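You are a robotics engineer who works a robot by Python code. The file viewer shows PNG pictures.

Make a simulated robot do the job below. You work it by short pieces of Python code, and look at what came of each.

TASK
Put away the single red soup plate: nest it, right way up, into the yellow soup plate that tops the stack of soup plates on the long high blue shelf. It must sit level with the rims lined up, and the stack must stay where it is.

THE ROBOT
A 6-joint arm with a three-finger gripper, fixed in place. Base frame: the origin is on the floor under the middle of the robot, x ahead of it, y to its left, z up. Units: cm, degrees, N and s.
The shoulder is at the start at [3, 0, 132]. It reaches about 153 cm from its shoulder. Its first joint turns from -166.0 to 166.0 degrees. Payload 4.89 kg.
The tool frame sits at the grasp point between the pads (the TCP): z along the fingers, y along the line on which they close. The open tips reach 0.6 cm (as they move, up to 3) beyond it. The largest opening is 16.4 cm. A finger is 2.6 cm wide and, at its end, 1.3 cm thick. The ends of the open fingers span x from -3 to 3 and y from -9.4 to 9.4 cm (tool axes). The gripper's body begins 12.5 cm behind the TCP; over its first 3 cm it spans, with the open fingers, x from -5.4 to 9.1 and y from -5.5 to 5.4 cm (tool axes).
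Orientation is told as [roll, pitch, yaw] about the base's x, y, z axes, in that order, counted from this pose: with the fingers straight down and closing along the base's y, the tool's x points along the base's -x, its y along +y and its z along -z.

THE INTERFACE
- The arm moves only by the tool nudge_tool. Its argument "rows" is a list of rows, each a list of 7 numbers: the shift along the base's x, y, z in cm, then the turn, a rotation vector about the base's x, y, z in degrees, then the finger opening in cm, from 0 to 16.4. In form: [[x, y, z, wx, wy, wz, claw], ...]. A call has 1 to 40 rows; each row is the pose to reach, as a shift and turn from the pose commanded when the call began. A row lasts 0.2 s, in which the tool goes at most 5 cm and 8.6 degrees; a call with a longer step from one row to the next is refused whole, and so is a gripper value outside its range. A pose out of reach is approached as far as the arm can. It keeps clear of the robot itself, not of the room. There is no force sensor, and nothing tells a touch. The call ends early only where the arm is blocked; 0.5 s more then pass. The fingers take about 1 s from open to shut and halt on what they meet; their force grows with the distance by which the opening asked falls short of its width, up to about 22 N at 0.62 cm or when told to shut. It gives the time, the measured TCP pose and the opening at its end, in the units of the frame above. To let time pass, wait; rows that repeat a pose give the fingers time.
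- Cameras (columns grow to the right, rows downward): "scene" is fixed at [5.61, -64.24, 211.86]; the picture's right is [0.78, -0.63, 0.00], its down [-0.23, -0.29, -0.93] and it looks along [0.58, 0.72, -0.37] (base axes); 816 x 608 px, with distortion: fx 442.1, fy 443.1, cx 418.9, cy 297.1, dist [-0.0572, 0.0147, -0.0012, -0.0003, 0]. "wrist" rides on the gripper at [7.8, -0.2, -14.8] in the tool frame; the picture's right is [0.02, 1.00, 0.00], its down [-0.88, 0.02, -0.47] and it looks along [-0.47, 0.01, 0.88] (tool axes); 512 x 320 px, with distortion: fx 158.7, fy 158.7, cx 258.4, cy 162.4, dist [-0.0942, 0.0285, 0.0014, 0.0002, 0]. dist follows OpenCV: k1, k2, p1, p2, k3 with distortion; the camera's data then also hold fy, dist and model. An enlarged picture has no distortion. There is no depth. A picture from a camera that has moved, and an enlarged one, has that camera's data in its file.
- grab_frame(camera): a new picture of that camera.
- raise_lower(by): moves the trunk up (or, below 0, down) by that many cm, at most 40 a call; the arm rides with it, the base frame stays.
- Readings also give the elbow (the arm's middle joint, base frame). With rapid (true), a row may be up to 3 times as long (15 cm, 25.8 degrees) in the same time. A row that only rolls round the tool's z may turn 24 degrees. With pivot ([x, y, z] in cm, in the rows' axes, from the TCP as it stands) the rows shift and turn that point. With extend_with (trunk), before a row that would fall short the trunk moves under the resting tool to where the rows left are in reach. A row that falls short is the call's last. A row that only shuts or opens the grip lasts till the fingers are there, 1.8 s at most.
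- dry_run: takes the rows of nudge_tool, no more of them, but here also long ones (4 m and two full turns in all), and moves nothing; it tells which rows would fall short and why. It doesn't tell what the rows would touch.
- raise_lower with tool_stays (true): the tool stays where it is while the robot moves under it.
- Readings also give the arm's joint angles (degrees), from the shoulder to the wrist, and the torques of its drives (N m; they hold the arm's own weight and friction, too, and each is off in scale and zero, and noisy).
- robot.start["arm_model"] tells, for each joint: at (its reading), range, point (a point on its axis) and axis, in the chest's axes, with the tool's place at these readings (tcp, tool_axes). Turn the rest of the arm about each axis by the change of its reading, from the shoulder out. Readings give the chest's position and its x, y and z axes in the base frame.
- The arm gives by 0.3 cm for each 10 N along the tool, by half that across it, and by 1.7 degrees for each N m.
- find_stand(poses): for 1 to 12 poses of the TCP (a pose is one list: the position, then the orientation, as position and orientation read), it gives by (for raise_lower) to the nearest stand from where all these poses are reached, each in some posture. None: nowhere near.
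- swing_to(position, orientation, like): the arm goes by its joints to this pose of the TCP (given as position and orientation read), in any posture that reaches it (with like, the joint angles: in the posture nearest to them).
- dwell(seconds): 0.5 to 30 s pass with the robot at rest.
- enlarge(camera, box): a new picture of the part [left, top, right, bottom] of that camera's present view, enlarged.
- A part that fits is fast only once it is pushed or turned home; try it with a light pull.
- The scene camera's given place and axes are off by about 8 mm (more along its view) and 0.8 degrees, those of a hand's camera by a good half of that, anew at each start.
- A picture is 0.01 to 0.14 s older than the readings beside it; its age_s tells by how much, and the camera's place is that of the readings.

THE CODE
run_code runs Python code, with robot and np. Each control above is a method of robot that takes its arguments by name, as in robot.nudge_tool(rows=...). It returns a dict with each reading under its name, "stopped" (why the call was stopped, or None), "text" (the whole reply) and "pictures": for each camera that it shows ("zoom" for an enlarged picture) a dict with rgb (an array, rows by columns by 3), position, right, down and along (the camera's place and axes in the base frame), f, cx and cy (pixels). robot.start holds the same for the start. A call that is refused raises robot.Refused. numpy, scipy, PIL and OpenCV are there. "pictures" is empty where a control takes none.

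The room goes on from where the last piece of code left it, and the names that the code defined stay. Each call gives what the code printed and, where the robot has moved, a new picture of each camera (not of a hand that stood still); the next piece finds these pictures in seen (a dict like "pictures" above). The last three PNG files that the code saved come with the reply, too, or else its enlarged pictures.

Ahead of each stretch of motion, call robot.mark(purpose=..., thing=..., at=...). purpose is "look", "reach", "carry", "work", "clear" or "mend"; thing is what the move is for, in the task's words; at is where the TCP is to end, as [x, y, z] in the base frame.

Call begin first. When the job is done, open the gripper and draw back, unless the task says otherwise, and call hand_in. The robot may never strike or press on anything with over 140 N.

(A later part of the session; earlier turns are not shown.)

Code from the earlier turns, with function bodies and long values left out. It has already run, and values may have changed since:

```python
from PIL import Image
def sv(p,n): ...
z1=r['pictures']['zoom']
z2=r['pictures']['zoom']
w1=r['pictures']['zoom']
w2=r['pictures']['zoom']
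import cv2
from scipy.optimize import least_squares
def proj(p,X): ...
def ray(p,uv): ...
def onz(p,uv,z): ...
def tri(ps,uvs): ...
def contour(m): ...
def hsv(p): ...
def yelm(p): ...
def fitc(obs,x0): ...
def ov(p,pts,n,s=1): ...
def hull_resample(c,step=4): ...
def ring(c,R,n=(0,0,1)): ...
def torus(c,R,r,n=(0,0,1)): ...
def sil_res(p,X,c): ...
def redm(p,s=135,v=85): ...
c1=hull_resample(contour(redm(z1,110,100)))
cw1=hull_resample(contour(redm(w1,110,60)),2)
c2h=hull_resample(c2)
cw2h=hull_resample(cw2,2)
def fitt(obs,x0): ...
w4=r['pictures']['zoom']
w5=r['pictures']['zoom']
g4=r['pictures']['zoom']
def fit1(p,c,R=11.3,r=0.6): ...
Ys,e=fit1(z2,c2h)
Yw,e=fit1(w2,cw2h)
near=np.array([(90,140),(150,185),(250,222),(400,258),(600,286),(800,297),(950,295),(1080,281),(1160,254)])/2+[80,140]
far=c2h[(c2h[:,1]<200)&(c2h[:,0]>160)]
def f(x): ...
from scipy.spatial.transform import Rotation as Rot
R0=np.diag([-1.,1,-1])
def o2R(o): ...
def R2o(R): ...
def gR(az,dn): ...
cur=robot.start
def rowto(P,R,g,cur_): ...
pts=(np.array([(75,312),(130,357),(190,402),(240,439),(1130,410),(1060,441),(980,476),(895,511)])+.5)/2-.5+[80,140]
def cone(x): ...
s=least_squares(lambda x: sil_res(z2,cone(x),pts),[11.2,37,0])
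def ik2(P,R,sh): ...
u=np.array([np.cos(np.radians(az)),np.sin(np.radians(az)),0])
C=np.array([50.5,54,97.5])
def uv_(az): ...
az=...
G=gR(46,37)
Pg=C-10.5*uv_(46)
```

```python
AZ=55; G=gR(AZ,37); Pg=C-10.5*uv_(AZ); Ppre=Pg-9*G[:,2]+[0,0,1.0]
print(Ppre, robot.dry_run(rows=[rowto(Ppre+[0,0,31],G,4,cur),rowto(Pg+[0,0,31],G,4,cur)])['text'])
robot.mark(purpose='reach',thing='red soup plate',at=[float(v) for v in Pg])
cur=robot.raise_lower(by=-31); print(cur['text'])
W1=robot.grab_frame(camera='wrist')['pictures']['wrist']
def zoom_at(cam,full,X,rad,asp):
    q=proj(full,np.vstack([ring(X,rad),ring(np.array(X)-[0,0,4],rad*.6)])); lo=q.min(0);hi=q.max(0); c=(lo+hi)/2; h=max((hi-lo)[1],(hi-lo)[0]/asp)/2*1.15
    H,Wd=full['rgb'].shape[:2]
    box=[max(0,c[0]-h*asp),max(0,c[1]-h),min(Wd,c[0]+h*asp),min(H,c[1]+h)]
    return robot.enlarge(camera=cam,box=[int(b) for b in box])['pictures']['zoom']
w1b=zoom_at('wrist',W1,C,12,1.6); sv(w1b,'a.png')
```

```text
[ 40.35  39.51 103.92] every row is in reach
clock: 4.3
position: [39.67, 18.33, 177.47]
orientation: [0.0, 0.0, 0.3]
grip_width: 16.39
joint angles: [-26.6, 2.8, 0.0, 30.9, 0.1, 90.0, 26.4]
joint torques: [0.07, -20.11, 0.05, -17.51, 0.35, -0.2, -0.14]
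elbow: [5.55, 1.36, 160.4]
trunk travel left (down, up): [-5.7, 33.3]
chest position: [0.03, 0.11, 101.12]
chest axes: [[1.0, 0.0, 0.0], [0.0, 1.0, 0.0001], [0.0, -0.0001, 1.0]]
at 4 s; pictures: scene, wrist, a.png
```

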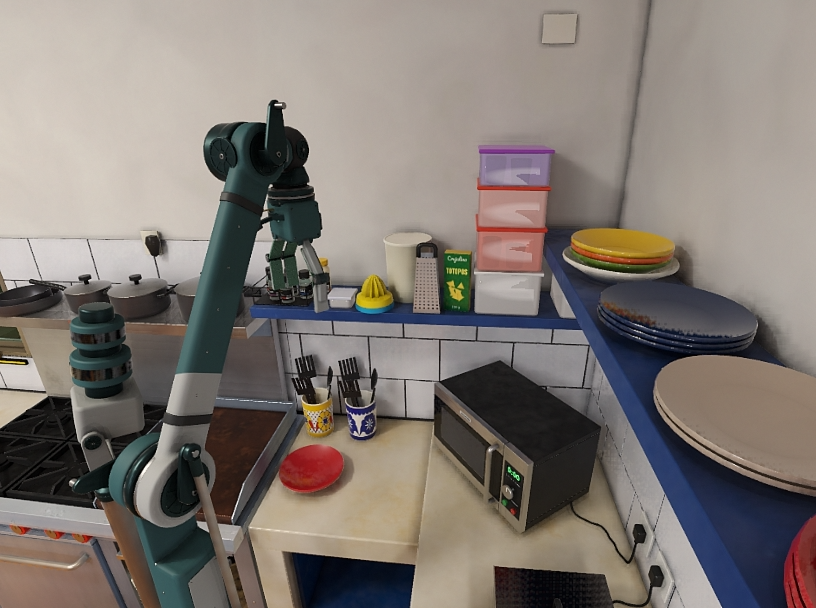

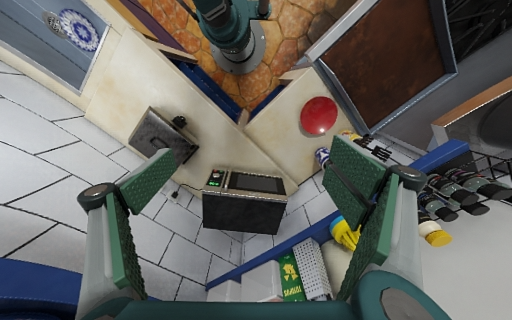

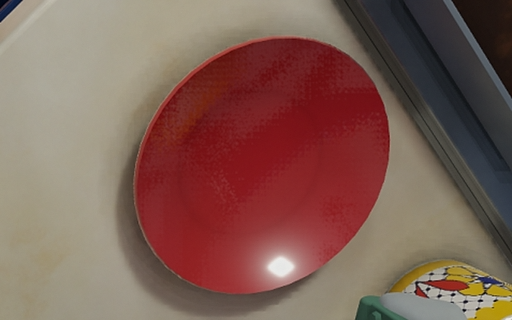

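```python
cw1b=hull_resample(contour(redm(w1b,110,60)),3)
print(fitt([(w1,cw1),(w1b,cw1b)],[50,54,97,11.3,0.6]))
for p,c in [(w1,cw1),(w1b,cw1b),(z1,c1)]:
    s=least_squares(lambda x: sil_res(p,torus(x[:3],11.3,0.7),c),[50,54,97],loss='soft_l1'); print(s.x,np.std(s.fun))
from scipy.spatial.transform import Slerp
from scipy.interpolate import CubicSpline
def path_rows(cur_,Ps,Rs,gs,vmax=4.0,wmax=6.0,nmin=3,ease=True):
    Ps=np.array([cur_['position']]+list(Ps),float); Rs=[o2R(cur_['orientation'])]+list(Rs); 
    d=np.r_[0,np.cumsum(np.maximum(np.linalg.norm(np.diff(Ps,axis=0),axis=1),1e-3))]; d/=d[-1]
    cs=CubicSpline(d,Ps,bc_type='natural'); sl=Slerp(d,Rot.from_matrix(Rs))
    for n in range(nmin,41):
        t=np.arange(n+1)/n
        if ease:
            v=np.minimum(1,np.minimum(np.arange(n)+.7,n-np.arange(n)-.4)/max(1,min(4,n/3))); t=np.r_[0,np.cumsum(v)];t/=t[-1]
        P=cs(t);R=sl(np.clip(t,0,1))
        if np.linalg.norm(np.diff(P,axis=0),axis=1).max()<=vmax and np.degrees((R[1:]*R[:-1].inv()).magnitude()).max()<=wmax: break
    g=np.interp(t,d,gs) if np.ndim(gs) else np.full(n+1,gs)
    return [[float(v) for v in [*(P[i]-Ps[0]),*(R[i]*R[0].inv()).as_rotvec(degrees=True),g[i]]] for i in range(1,n+1)]
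Rm=Slerp([0,1],Rot.from_matrix([o2R(cur['orientation']),G]))(0.7).as_matrix()
rows=path_rows(cur,[[41,33,137],Ppre],[Rm,G],[16.4,3.4,3.4],vmax=4.5)
print(len(rows));print(robot.dry_run(rows=rows)['text'])
for r_ in rows[::2]:
    P=np.array(cur['position'])+r_[:3];R=Rot.from_rotvec(r_[3:6],degrees=True).as_matrix()@o2R(cur['orientation']); print(P,ik2(P,R,101.1))
```

```text
(array([50.37, 54.99, 96.4 , 11.43,  0.3 ]), np.float64(0.42673197212739955))
[50.16 54.57 97.79] 0.41884204612546255
[50.17 54.61 97.35] 0.4594873239225325
[51.61 53.9  98.26] 0.8642348361552659
21
every row is in reach
[ 39.7   18.63 176.75] [ 1.17 32.64 31.47]
[ 39.92  20.49 172.22] [-5.14 40.41 45.55]
[ 40.29  23.69 164.27] [-13.16  50.98  64.14]
[ 40.61  26.87 155.97] [-19.74  60.49  80.22]
[ 40.86  29.81 147.6 ] [-25.26  69.51  94.77]
[ 40.99  32.41 139.14] [-29.87  78.59 108.46]
[ 40.98  34.6  130.57] [-32.17  88.04 120.21]
[ 40.84  36.42 121.89] [-32.45  98.51 130.97]
[ 40.63  37.99 113.14] [-29.98 111.12 141.1 ]
[ 40.43  39.12 106.33] [-24.77 123.57 148.34]
[ 40.35  39.51 103.92] [-21.87 128.85 150.72]
at 4 s; pictures: scene, wrist
```

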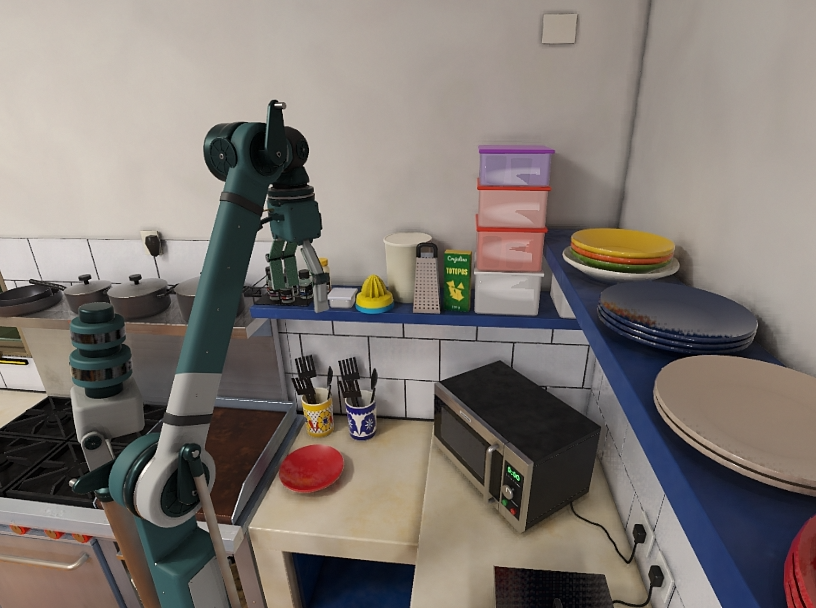

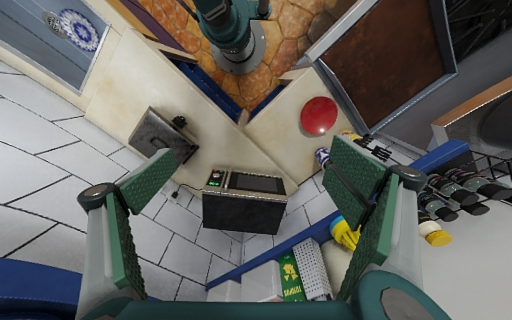

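```python
C=np.array([50.3,54.8,96.8]); Pg=C-10.5*uv_(AZ); Ppre=Pg-8.5*G[:,2]+[0,0,0.3]
rows=path_rows(cur,[[42,34,137],Ppre],[Rm,G],[16.4,3.0,3.0],vmax=4.5)
print(robot.dry_run(rows=rows)['text'])
cur=robot.nudge_tool(rows=rows); print(cur['text'])
W2=robot.grab_frame(camera='wrist')['pictures']['wrist']
w1c=robot.enlarge(camera='wrist',box=[150,60,370,260])['pictures']['zoom']; Image.fromarray(cv2.resize(w1c['rgb'],None,fx=2,fy=2,interpolation=cv2.INTER_CUBIC)).save('a.png')
z1c=robot.enlarge(camera='scene',box=[220,400,380,540])['pictures']['zoom']; sv(z1c,'b.png')
```

```text
every row is in reach
clock: 9.1
position: [40.3, 40.71, 102.22]
orientation: [53.3, 0.3, -35.1]
grip_width: 2.96
joint angles: [-41.8, -17.7, 0.0, 133.4, 17.2, 38.7, 68.8]
joint torques: [0.26, -9.44, 0.09, -26.38, 0.48, -2.45, -0.08]
elbow: [-10.38, -11.91, 157.26]
joints allow a turn about the tool's z of: [100.0, -240.0]
trunk travel left (down, up): [-5.7, 33.3]
chest position: [0.03, 0.12, 101.11]
chest axes: [[1.0, 0.0, 0.0], [0.0, 1.0, 0.0], [0.0, 0.0, 1.0]]
at 9 s; pictures: scene, wrist, a.png, b.png
```

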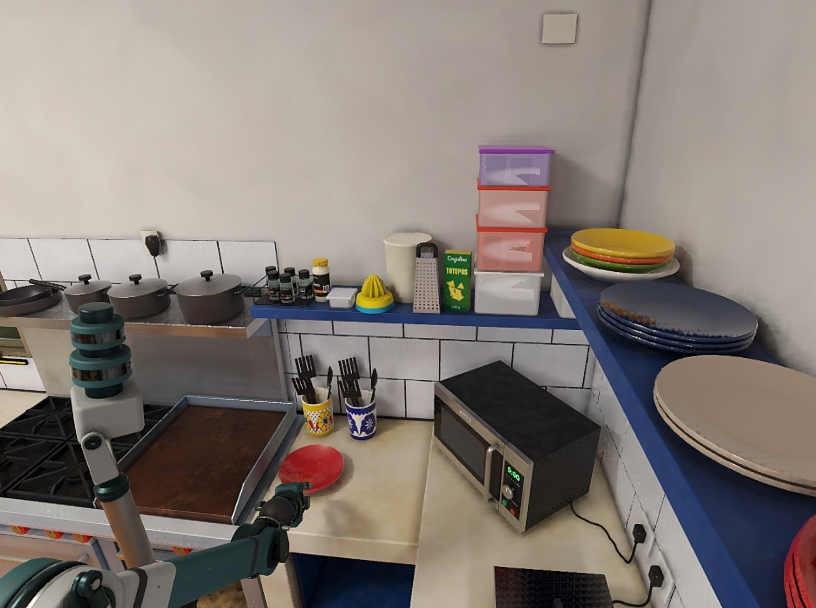

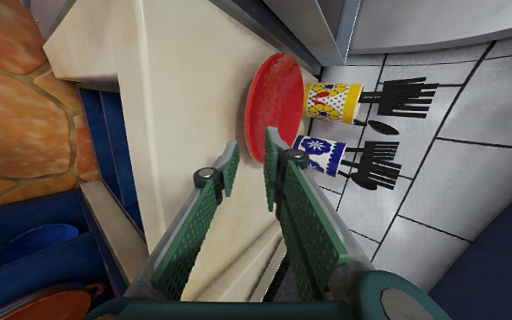

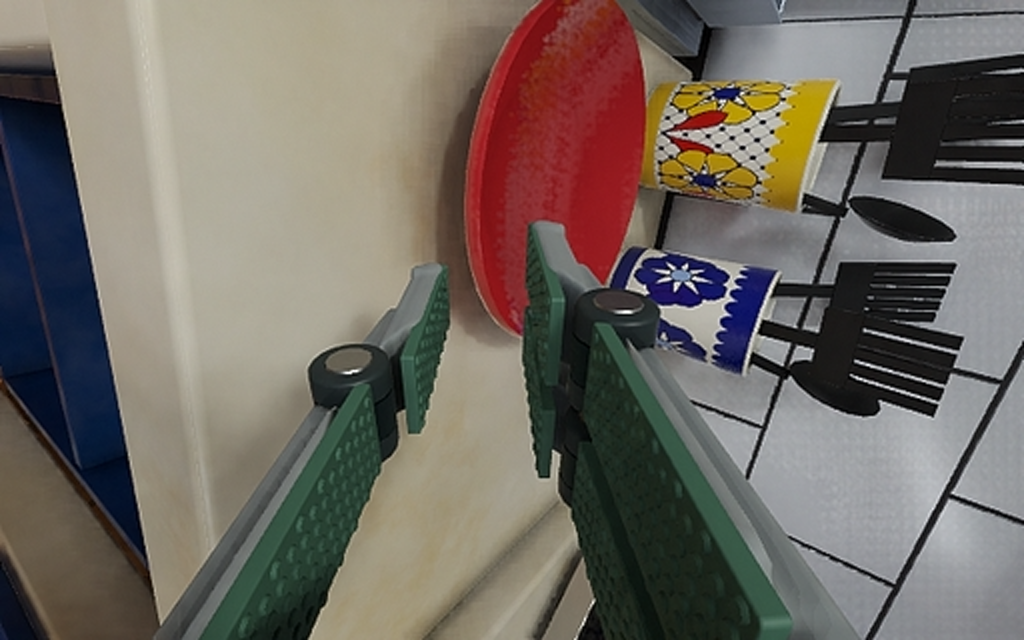

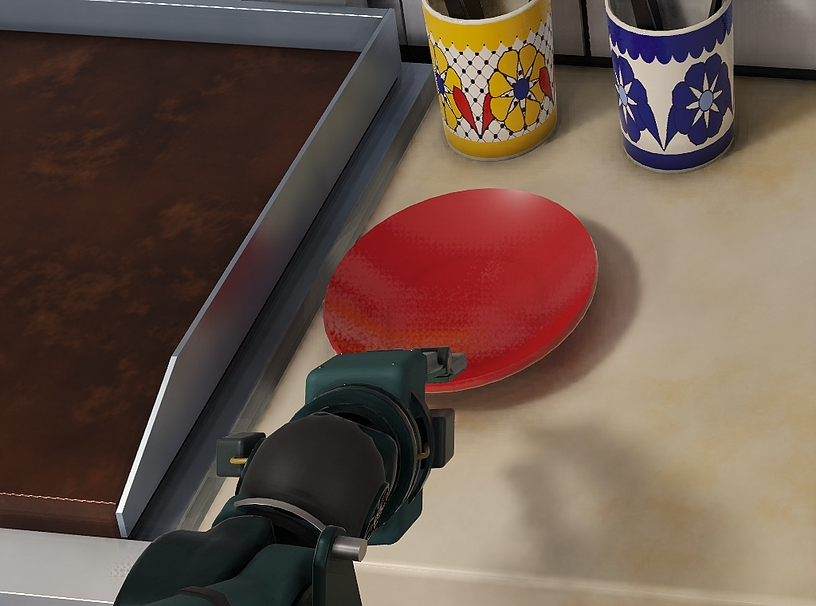

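```python
cur2=cur
def big(p,n,s=2): Image.fromarray(cv2.resize(p['rgb'],None,fx=s,fy=s,interpolation=cv2.INTER_CUBIC)).save(n)
w1d=robot.enlarge(camera='wrist',box=[200,44,350,172])['pictures']['zoom']; big(w1d,'a.png',3)
w1e=robot.enlarge(camera='wrist',box=[186,120,316,236])['pictures']['zoom']; big(w1e,'b.png',3)
def toolcam(p,c):
    R=o2R(c['orientation']);q=dict(p); q['position']=R.T@(p['position']-c['position'])
    for k in ('right','down','along'): q[k]=R.T@p[k]
    return q
t=toolcam(w1e,cur2);print({k:v for k,v in t.items() if k!='rgb'})
```

```text
{'position': array([  7.89,  -0.32, -14.77]), 'right': array([ 0.02,  1.  , -0.  ]), 'down': array([-0.88,  0.02, -0.47]), 'along': array([-0.47,  0.01,  0.88]), 'f': 424.0, 'cx': 276.9, 'cy': 116.3, 'age_s': 0.024}
at 9 s; pictures: a.png, b.png
```

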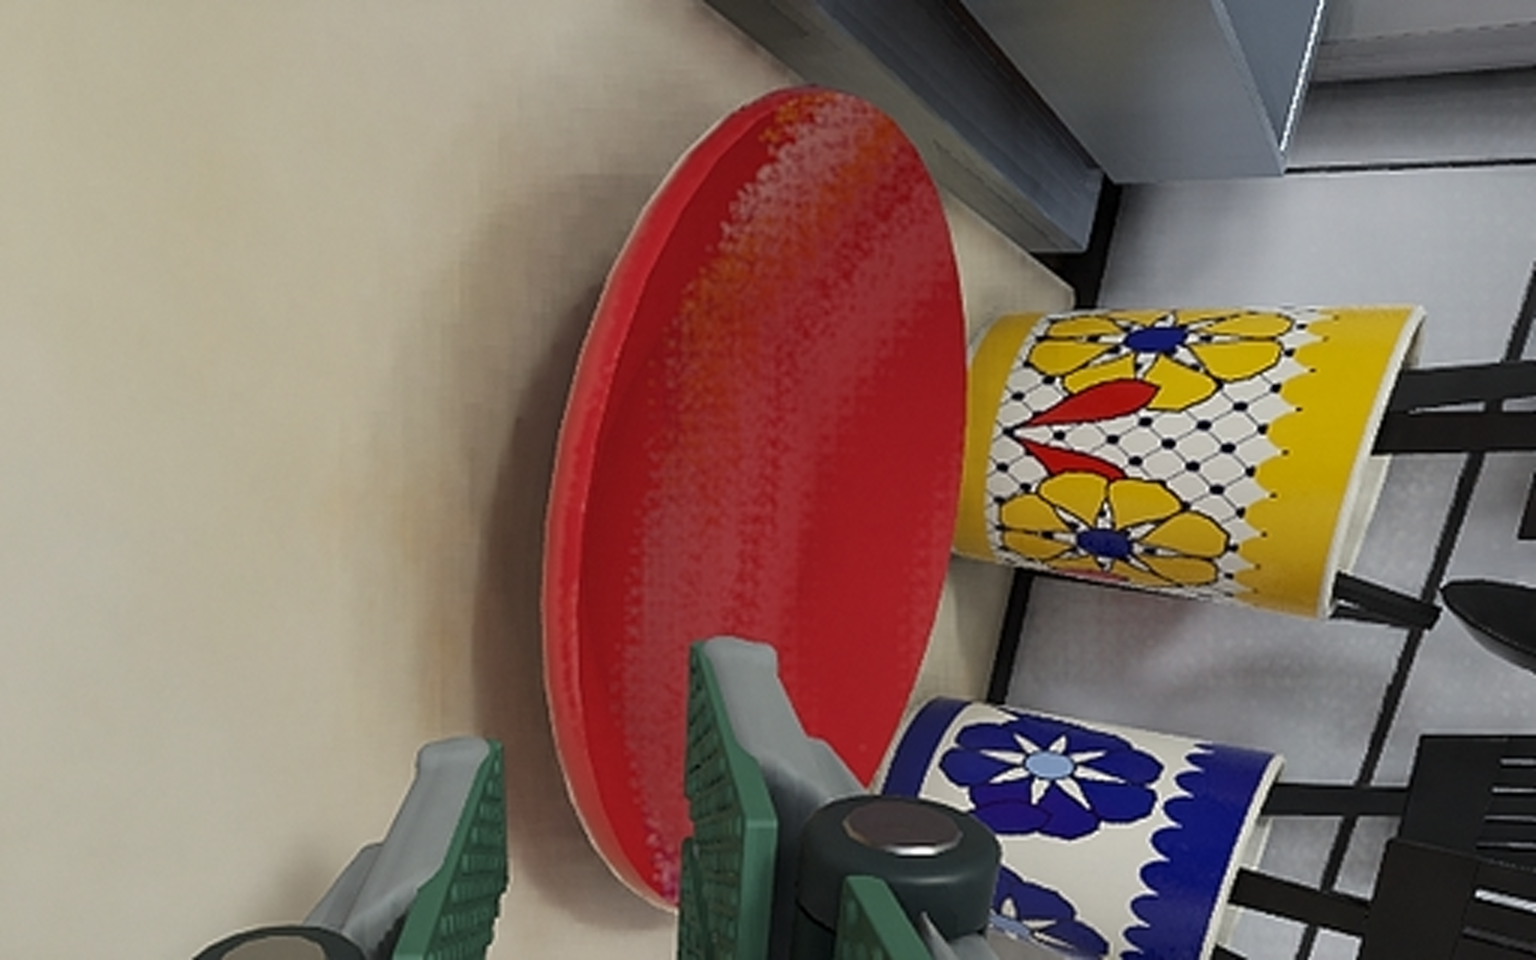

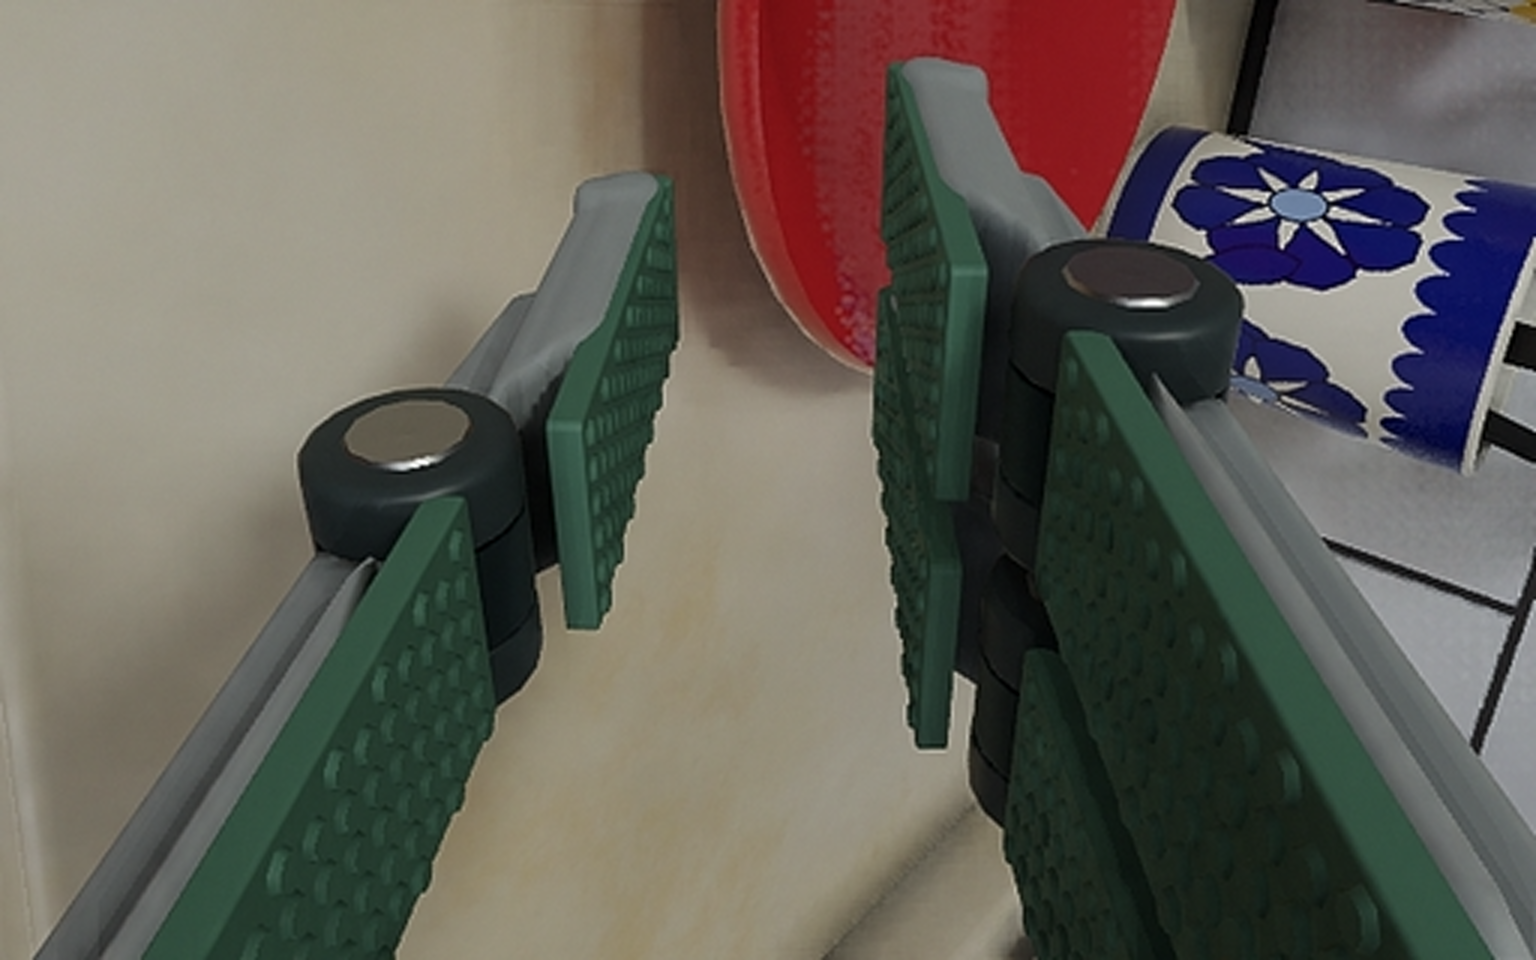

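```python
def dn(pts,s): return (np.array(pts,float)+.5)/s-.5
def adj(p,d):
    # d: 3 shift + 3 rotvec(deg), in camera axes (right,down,along)
    B=np.c_[p['right'],p['down'],p['along']]; q=dict(p); q['position']=p['position']+B@d[:3]
    B2=B@Rot.from_rotvec(d[3:6],degrees=True).as_matrix(); q['right'],q['down'],q['along']=B2.T; return q
pp=dn([(671,180),(680,338),(582,425),(600,628),(888,66),(884,258),(951,270),(937,498),(880,293),(932,565),(918,746)],3)
def padpts(zt,zb,h):
    return np.array([(1.3,-h,zt),(-1.3,-h,zt),(1.3,-h,zb),(-1.3,-h,zb),(3,h,zt),(.4,h,zt),(3,h,zb),(.4,h,zb),(-.4,h,zt),(-.4,h,zb),(-3,h,zb)])
tc=toolcam(w1e,cur2)
def fpad(x): return (proj(adj(tc,x[:6]),padpts(*x[6:9]))-pp).ravel()
s=least_squares(lambda x: np.r_[fpad(x)/1.0,x[:3]/0.3,x[3:6]/0.3],[0,0,0,0,0,0,2.8,-3,1.5]); print(s.x, fpad(s.x))
dpad=s.x
def redc(p,step=3,**k):
    return hull_resample(contour(redm(p,**k)),step)
m=redm(w1d,90,60); m[:, 325:]=0
cw1d=hull_resample(contour(m),3); cw1d=cw1d[(cw1d[:,1]<255)|(cw1d[:,0]<222)]
top_near=dn([(770,115),(700,185),(650,275),(612,380),(590,480),(580,580),(583,690),(600,790),(635,860)],3)
def prof(c,R,a,b):  # rim: top edge at (R-a,0), outermost (R,-b), lower
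    return None
def rimX(c,R,t):
    c=np.array(c)
    return np.vstack([ring(c,R-0.12),ring(c-[0,0,t*.3],R),ring(c-[0,0,t*.65],R-0.08),ring(c-[0,0,t],R-0.4),ring(c-[0,0,t+3],R-0.4-3/np.tan(np.radians(37)))])
def edge_res(p,X,pts):
    q=proj(p,X); d=q[None]-pts[:,None]; i=np.linalg.norm(d,axis=2).argmin(1); tg=q[(i+1)%len(q)]-q[i-1]; tg/=np.linalg.norm(tg,axis=1,keepdims=True); e=pts-q[i]
    return e[:,0]*tg[:,1]-e[:,1]*tg[:,0]
def fall(x):
    d=x[:6]; c=x[9:12];R=x[12];t=x[13]
    return np.r_[fpad(x)/1.5,x[:3]/0.3,x[3:6]/0.3,
      sil_res(adj(w1,d),rimX(c,R,t),cw1)/6,sil_res(adj(w1b,d),rimX(c,R,t),cw1b)/8,sil_res(adj(w1d,d),rimX(c,R,t),cw1d)/5,edge_res(adj(w1d,d),ring(c,R-0.12),top_near)/1.5]
s=least_squares(fall,[*dpad,50.3,54.8,97.3,11.3,1.0],loss='soft_l1'); print(s.x,np.std(s.fun)); X1=s.x
q=adj(w1d,X1[:6]); ov(w1d,[cw1d,proj(q,ring(X1[9:12],X1[12]-.12))],'a.png',3)
```

```text
[ 0.69  0.1   0.05  0.63  0.69  0.52  2.91 -3.95  1.71] [-3.12  0.76 -3.8   0.77  2.68 -0.54  2.11  0.72  3.96  1.76  2.7  -5.29
 -1.54 -0.09 -2.11  1.31  3.3  -0.85 -1.86  0.   -1.32  0.63]
[ 0.74  0.08 -0.11 -0.11  0.48  0.27  2.4  -4.25  1.73 50.96 57.57 95.15
 11.66  1.4 ] 0.35495550421430144
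at 9 s; pictures: a.png
```

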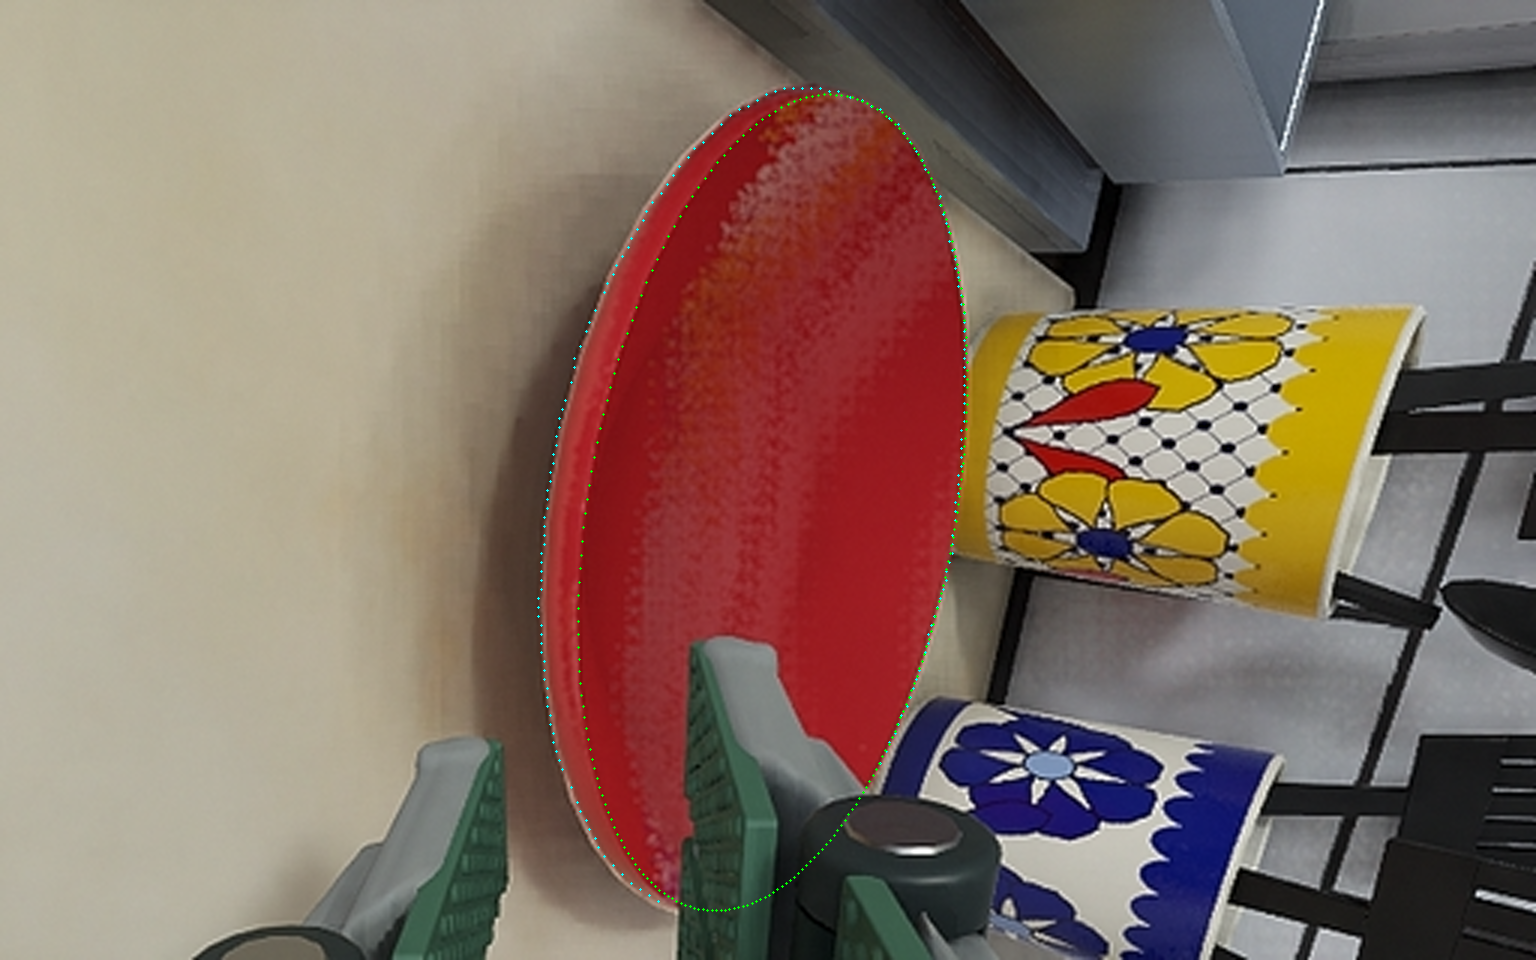

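```python
w6=robot.enlarge(camera='wrist',box=[20,0,260,170])['pictures']['zoom']; big(w6,'a.png',2)
def topview(p,z,x0=20,x1=80,y0=20,y1=90,s=10):
    xs,ys=np.meshgrid(np.arange(x0,x1,1/s),np.arange(y1,y0,-1/s)); X=np.c_[xs.ravel(),ys.ravel(),np.full(xs.size,z)]
    q=proj(p,X).astype(np.float32).reshape(*xs.shape,2)
    return cv2.remap(p['rgb'],q[...,0],q[...,1],cv2.INTER_LINEAR)
d=X1[:6]
ims=[np.hstack([topview(adj(p,d),z,s=7) for p in (w4,W1,W2)]) for z in (90,)]
a=topview(adj(w4,d),90.2,s=10);b=topview(adj(W2,d),90.2,s=10)
Image.fromarray(np.vstack(ims)).save('b.png'); Image.fromarray(np.hstack([a,b])).save('c.png')
```

```text
at 9 s; pictures: a.png, b.png, c.png
```

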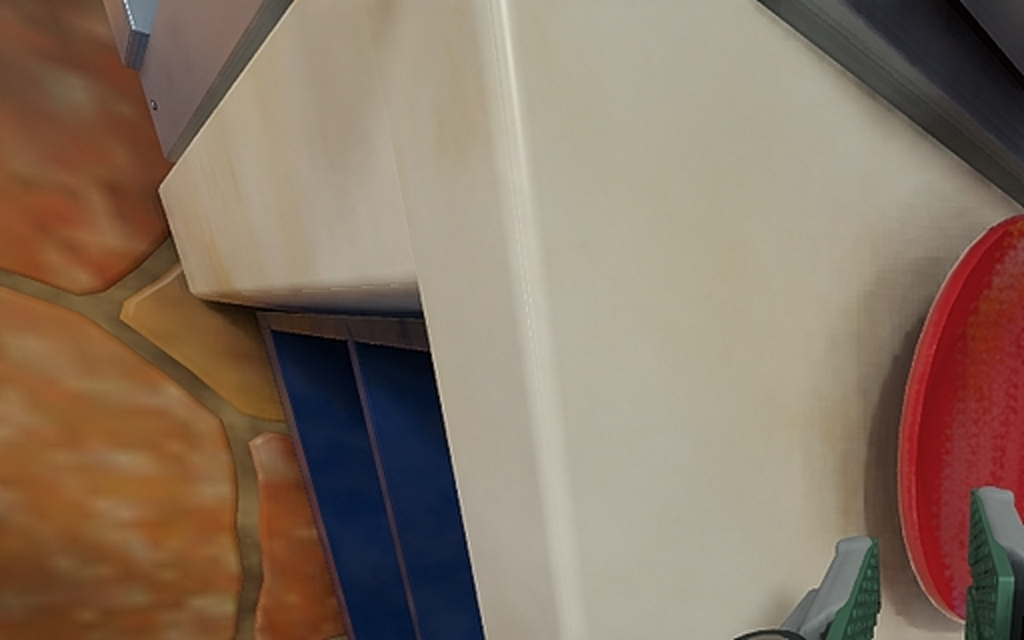

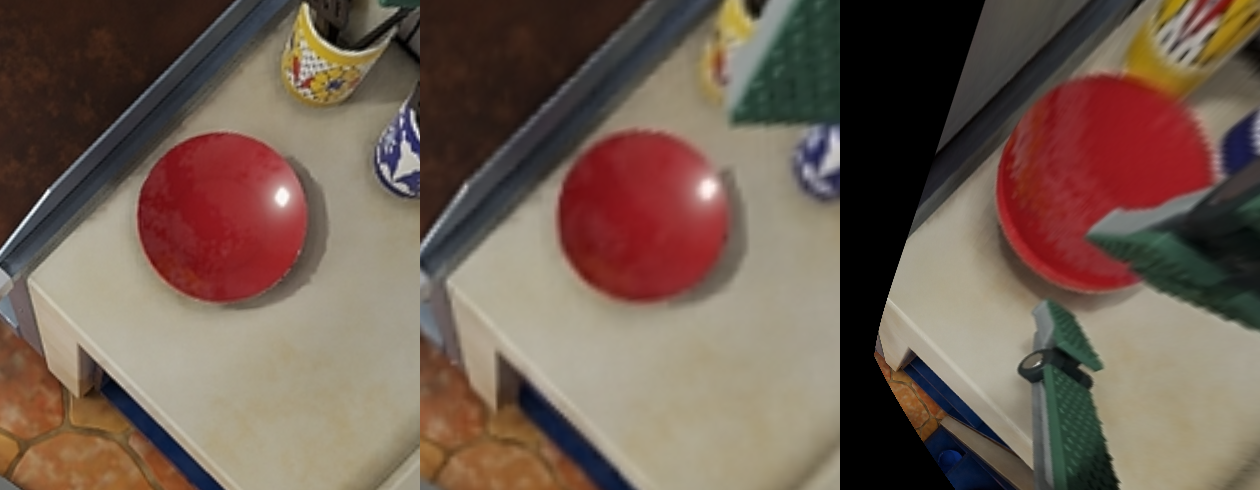

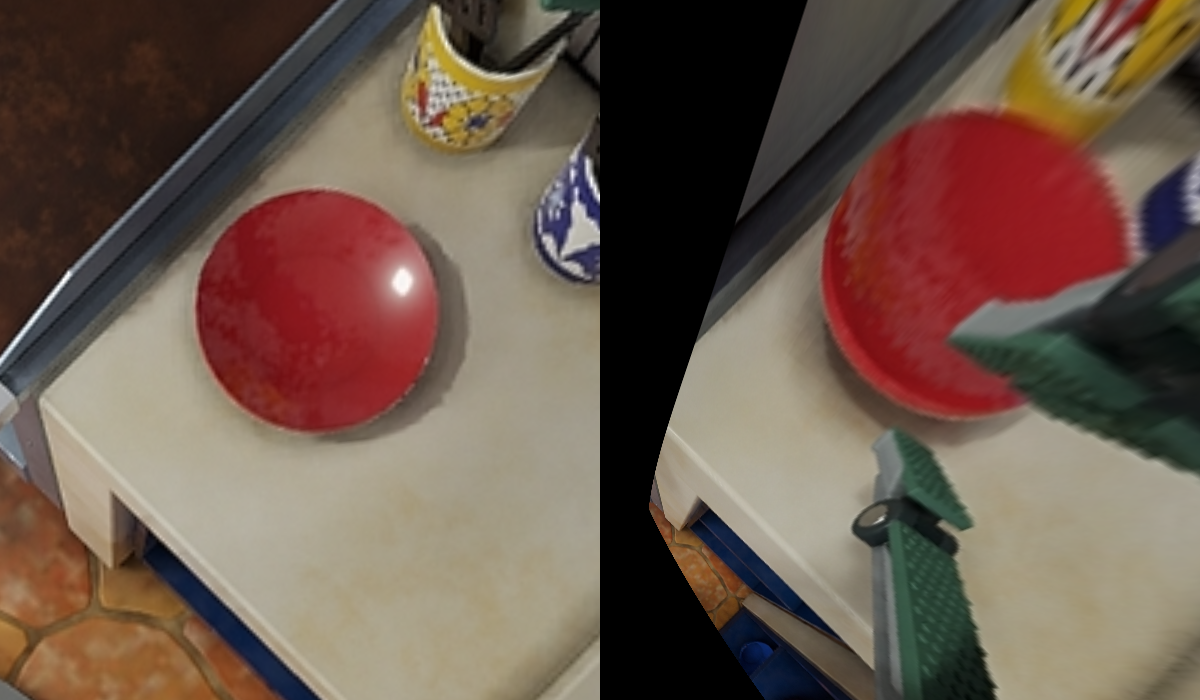

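```python
tc5=toolcam(w5,robot.start); tc4=toolcam(w4,robot.start)
po=dn([(210,32),(228,102),(18,168),(72,262),(745,58),(950,102),(893,207),(742,86),(722,140),(880,238),(843,313)],2)
def padpts2(zt,Lp,h,toe):
    zb=zt-Lp;ht=h;hb=h+toe
    return np.array([(1.3,-ht,zt),(-1.3,-ht,zt),(1.3,-hb,zb),(-1.3,-hb,zb),(3,ht,zt),(.4,ht,zt),(3,hb,zb),(.4,hb,zb),(-.4,ht,zt),(-.4,hb,zb),(-3,hb,zb),(-3,ht,zt)])
def fp2(d,zt,Lp,dh,toe,zo):
    a=(proj(adj(tc,d),padpts2(zt,Lp,1.48+dh,toe)[:11])-pp).ravel()
    b=(proj(adj(tc5,d),padpts2(zo,Lp,8.2+dh,toe)[[0,1,2,3,5,6,7,8,11,9,10]])-po).ravel()
    return np.r_[a,b]
def fall(x):
    d=x[:6]; c=x[11:14];R=x[14];t=x[15]
    return np.r_[fp2(d,*x[6:11])/2,x[:3]/0.4,x[3:6]/0.4,(x[10]-.6)/.15,
      sil_res(adj(w1,d),rimX(c,R,t),cw1)/6,sil_res(adj(w1b,d),rimX(c,R,t),cw1b)/8,sil_res(adj(w1d,d),rimX(c,R,t),cw1d)/5,edge_res(adj(w1d,d),ring(c,R-0.12),top_near)/1.5]
s=least_squares(fall,[*X1[:6],2.8,6.7,.1,.1,.6,*X1[9:14]],loss='soft_l1'); X2=s.x; print(X2); print(fp2(X2[:6],*X2[6:11]))
D=X2[:6]; Cp=X2[11:14]
Rt=o2R(cur2['orientation'])
for x in (X2[11:15],X1[9:13]):
    rg=(ring(x[:3],x[3]-.12)-cur2['position'])@Rt; print('centre tool',(x[:3]-cur2['position'])@Rt,'nearest',rg[rg[:,2].argmin()])
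```

```text
[ 0.71  0.01  0.32 -0.12  0.48  0.47  2.59  6.62  0.02  0.24  0.31 51.19
 57.61 95.02 11.64  1.4 ]
[ 1.4  -1.05  0.63  0.27  0.43 -1.18  0.44  1.08  1.29 -1.37  0.13 -6.64
  2.39 -1.77  1.28  1.29  0.76 -1.78  1.39  0.29  1.57  1.46 -2.65 -1.17
 -1.33  1.06 -0.06  0.25 -0.97  2.32 -0.99  1.73 -4.47 -2.35 -2.18  0.57
 -2.36 -1.09 -0.83  4.98 -2.56 -0.38 -3.49  3.21]
centre tool [ 0.77  6.23 20.41] nearest [ 0.65 -0.66 11.17]
centre tool [ 0.93  6.24 20.2 ] nearest [ 0.81 -0.66 10.94]
at 9 s; pictures: none, as the robot has not moved
```

```python
def line_rows(dP,g0,g1,n,rv=(0,0,0)):
    t=np.arange(1,n+1)/n; t=t*t*(3-2*t)*.6+t*.4
    return [[float(v) for v in [*(np.array(dP)*a),*(np.array(rv)*a),g1 if g0 is None else g0+(g1-g0)*a]] for a in t]
dP=Rt@np.array([0.75,-0.85,7.4])
robot.mark(purpose='reach',thing='red soup plate',at=[float(v) for v in cur2['position']+Rt@np.array([0.75,-0.85,12])])
cur=robot.nudge_tool(rows=line_rows(dP,None,2.6,5)); print(cur['text']); cur3=cur
W3=robot.grab_frame(camera='wrist')['pictures']['wrist']
w1f=robot.enlarge(camera='wrist',box=[180,20,360,200])['pictures']['zoom']; big(w1f,'a.png',3)
w1g=robot.enlarge(camera='wrist',box=[205,110,301,190])['pictures']['zoom']; big(w1g,'b.png',3)
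```

```text
clock: 10.5
position: [42.81, 45.52, 97.12]
orientation: [53.1, 0.3, -35.2]
grip_width: 2.57
joint angles: [-44.8, -3.8, 0.0, 145.7, 13.3, 38.1, 73.6]
joint torques: [0.26, -16.67, 0.43, -22.51, 0.51, -2.36, -0.04]
elbow: [0.16, -2.74, 160.26]
joints allow a turn about the tool's z of: [100.0, -240.0]
trunk travel left (down, up): [-5.7, 33.3]
chest position: [0.03, 0.12, 101.11]
chest axes: [[1.0, 0.0, 0.0], [0.0, 1.0, 0.0], [0.0, 0.0, 1.0]]
at 10 s; pictures: scene, wrist, a.png, b.png
```

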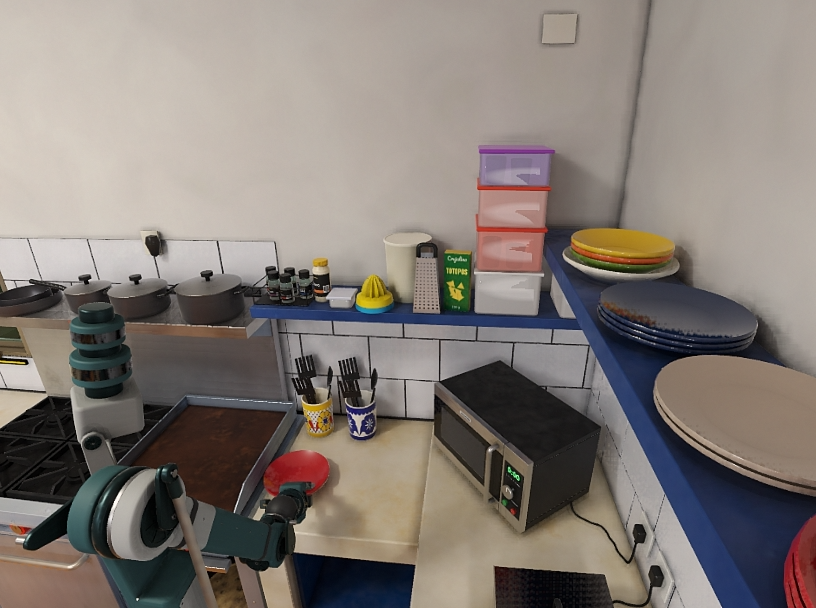

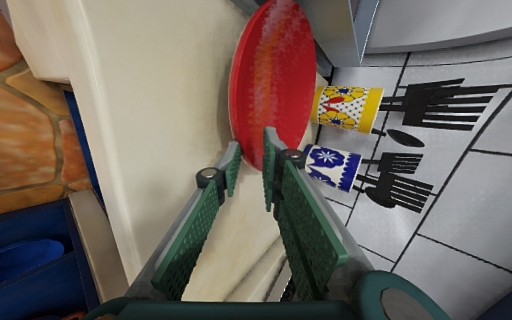

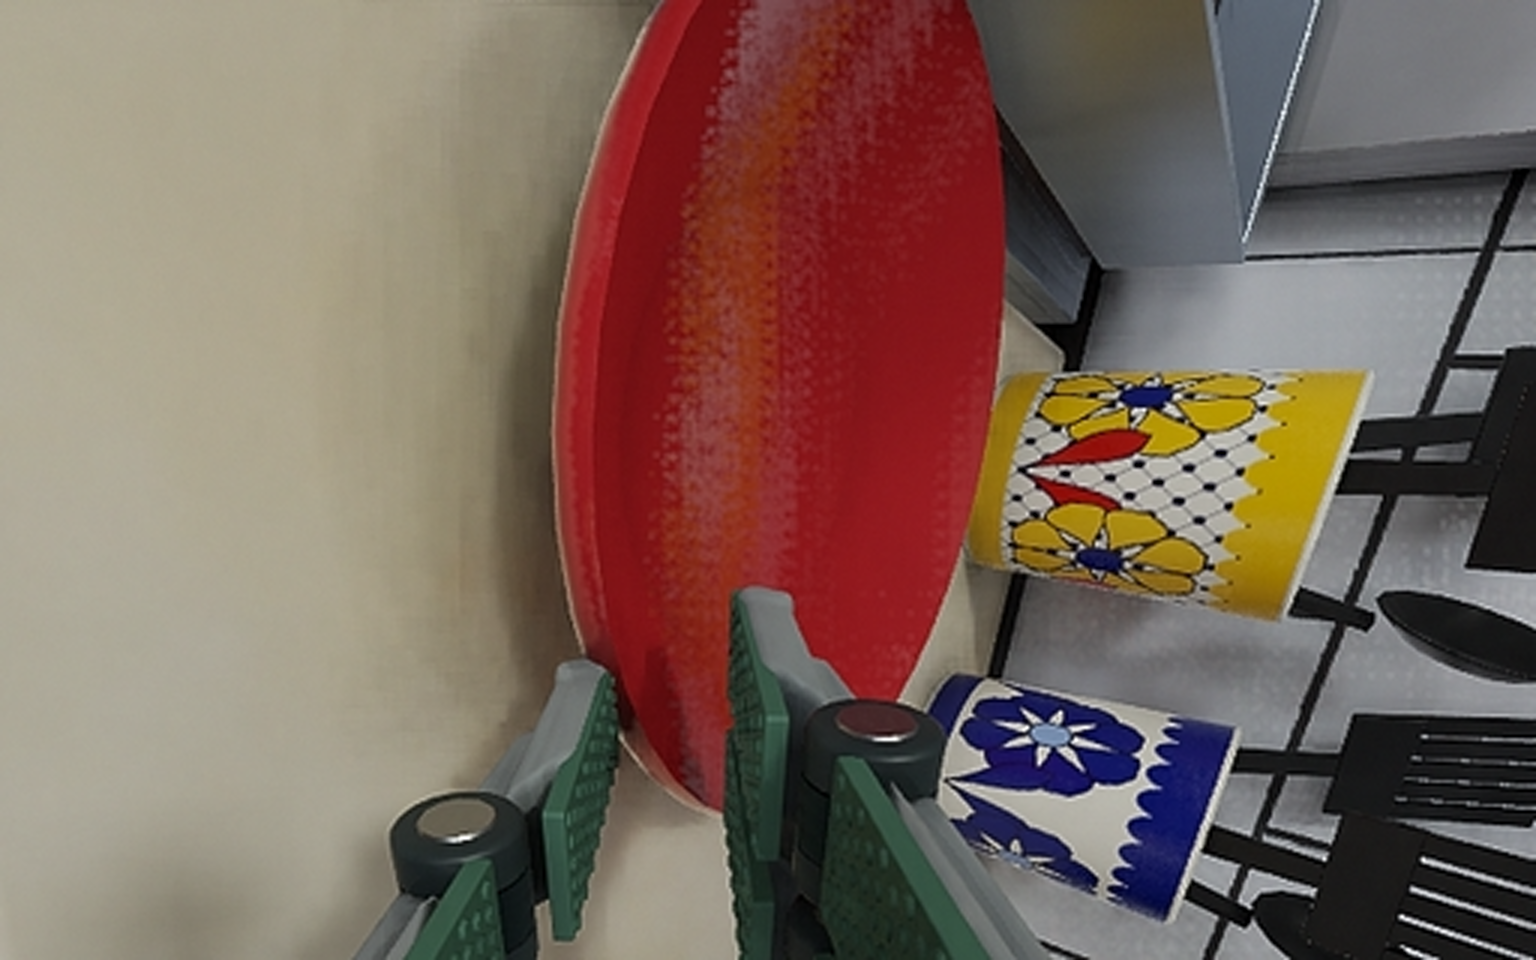

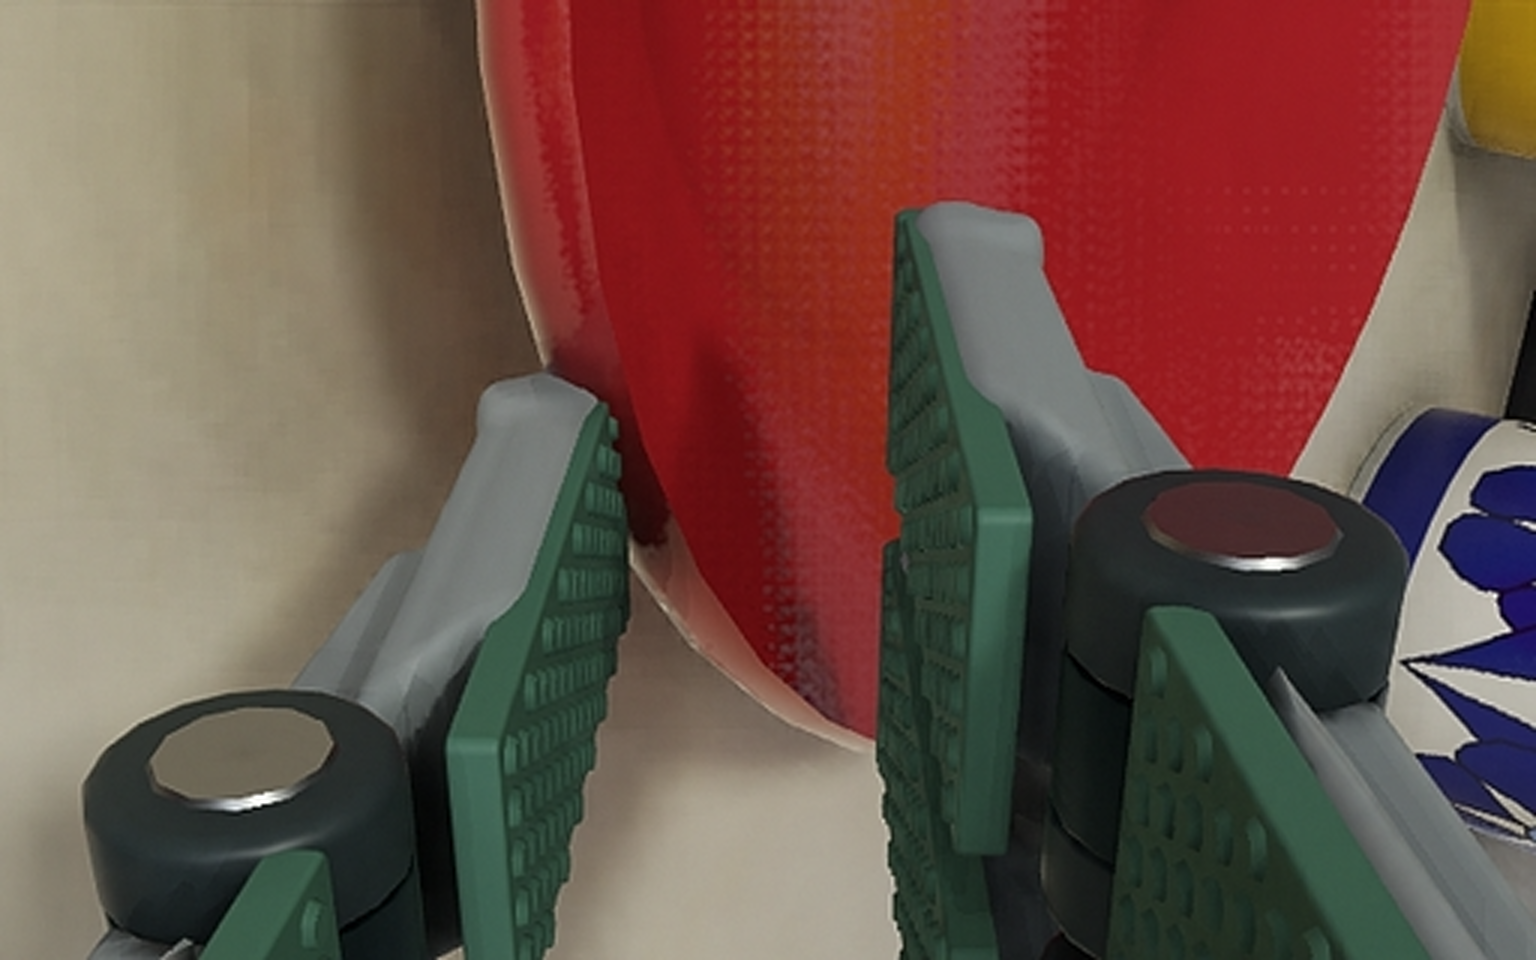

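```python
z1d=robot.enlarge(camera='scene',box=[220,400,380,540])['pictures']['zoom']; sv(z1d,'a.png')
w1h=robot.enlarge(camera='wrist',box=[190,0,370,180])['pictures']['zoom']
q=adj(w1h,D); ov(w1h,[proj(q,ring(Cp,11.52))],'b.png',3)
print(toolcam(w1h,cur3)['position'])
```

```text
[  7.85  -0.1  -14.73]
at 10 s; pictures: a.png, b.png
```

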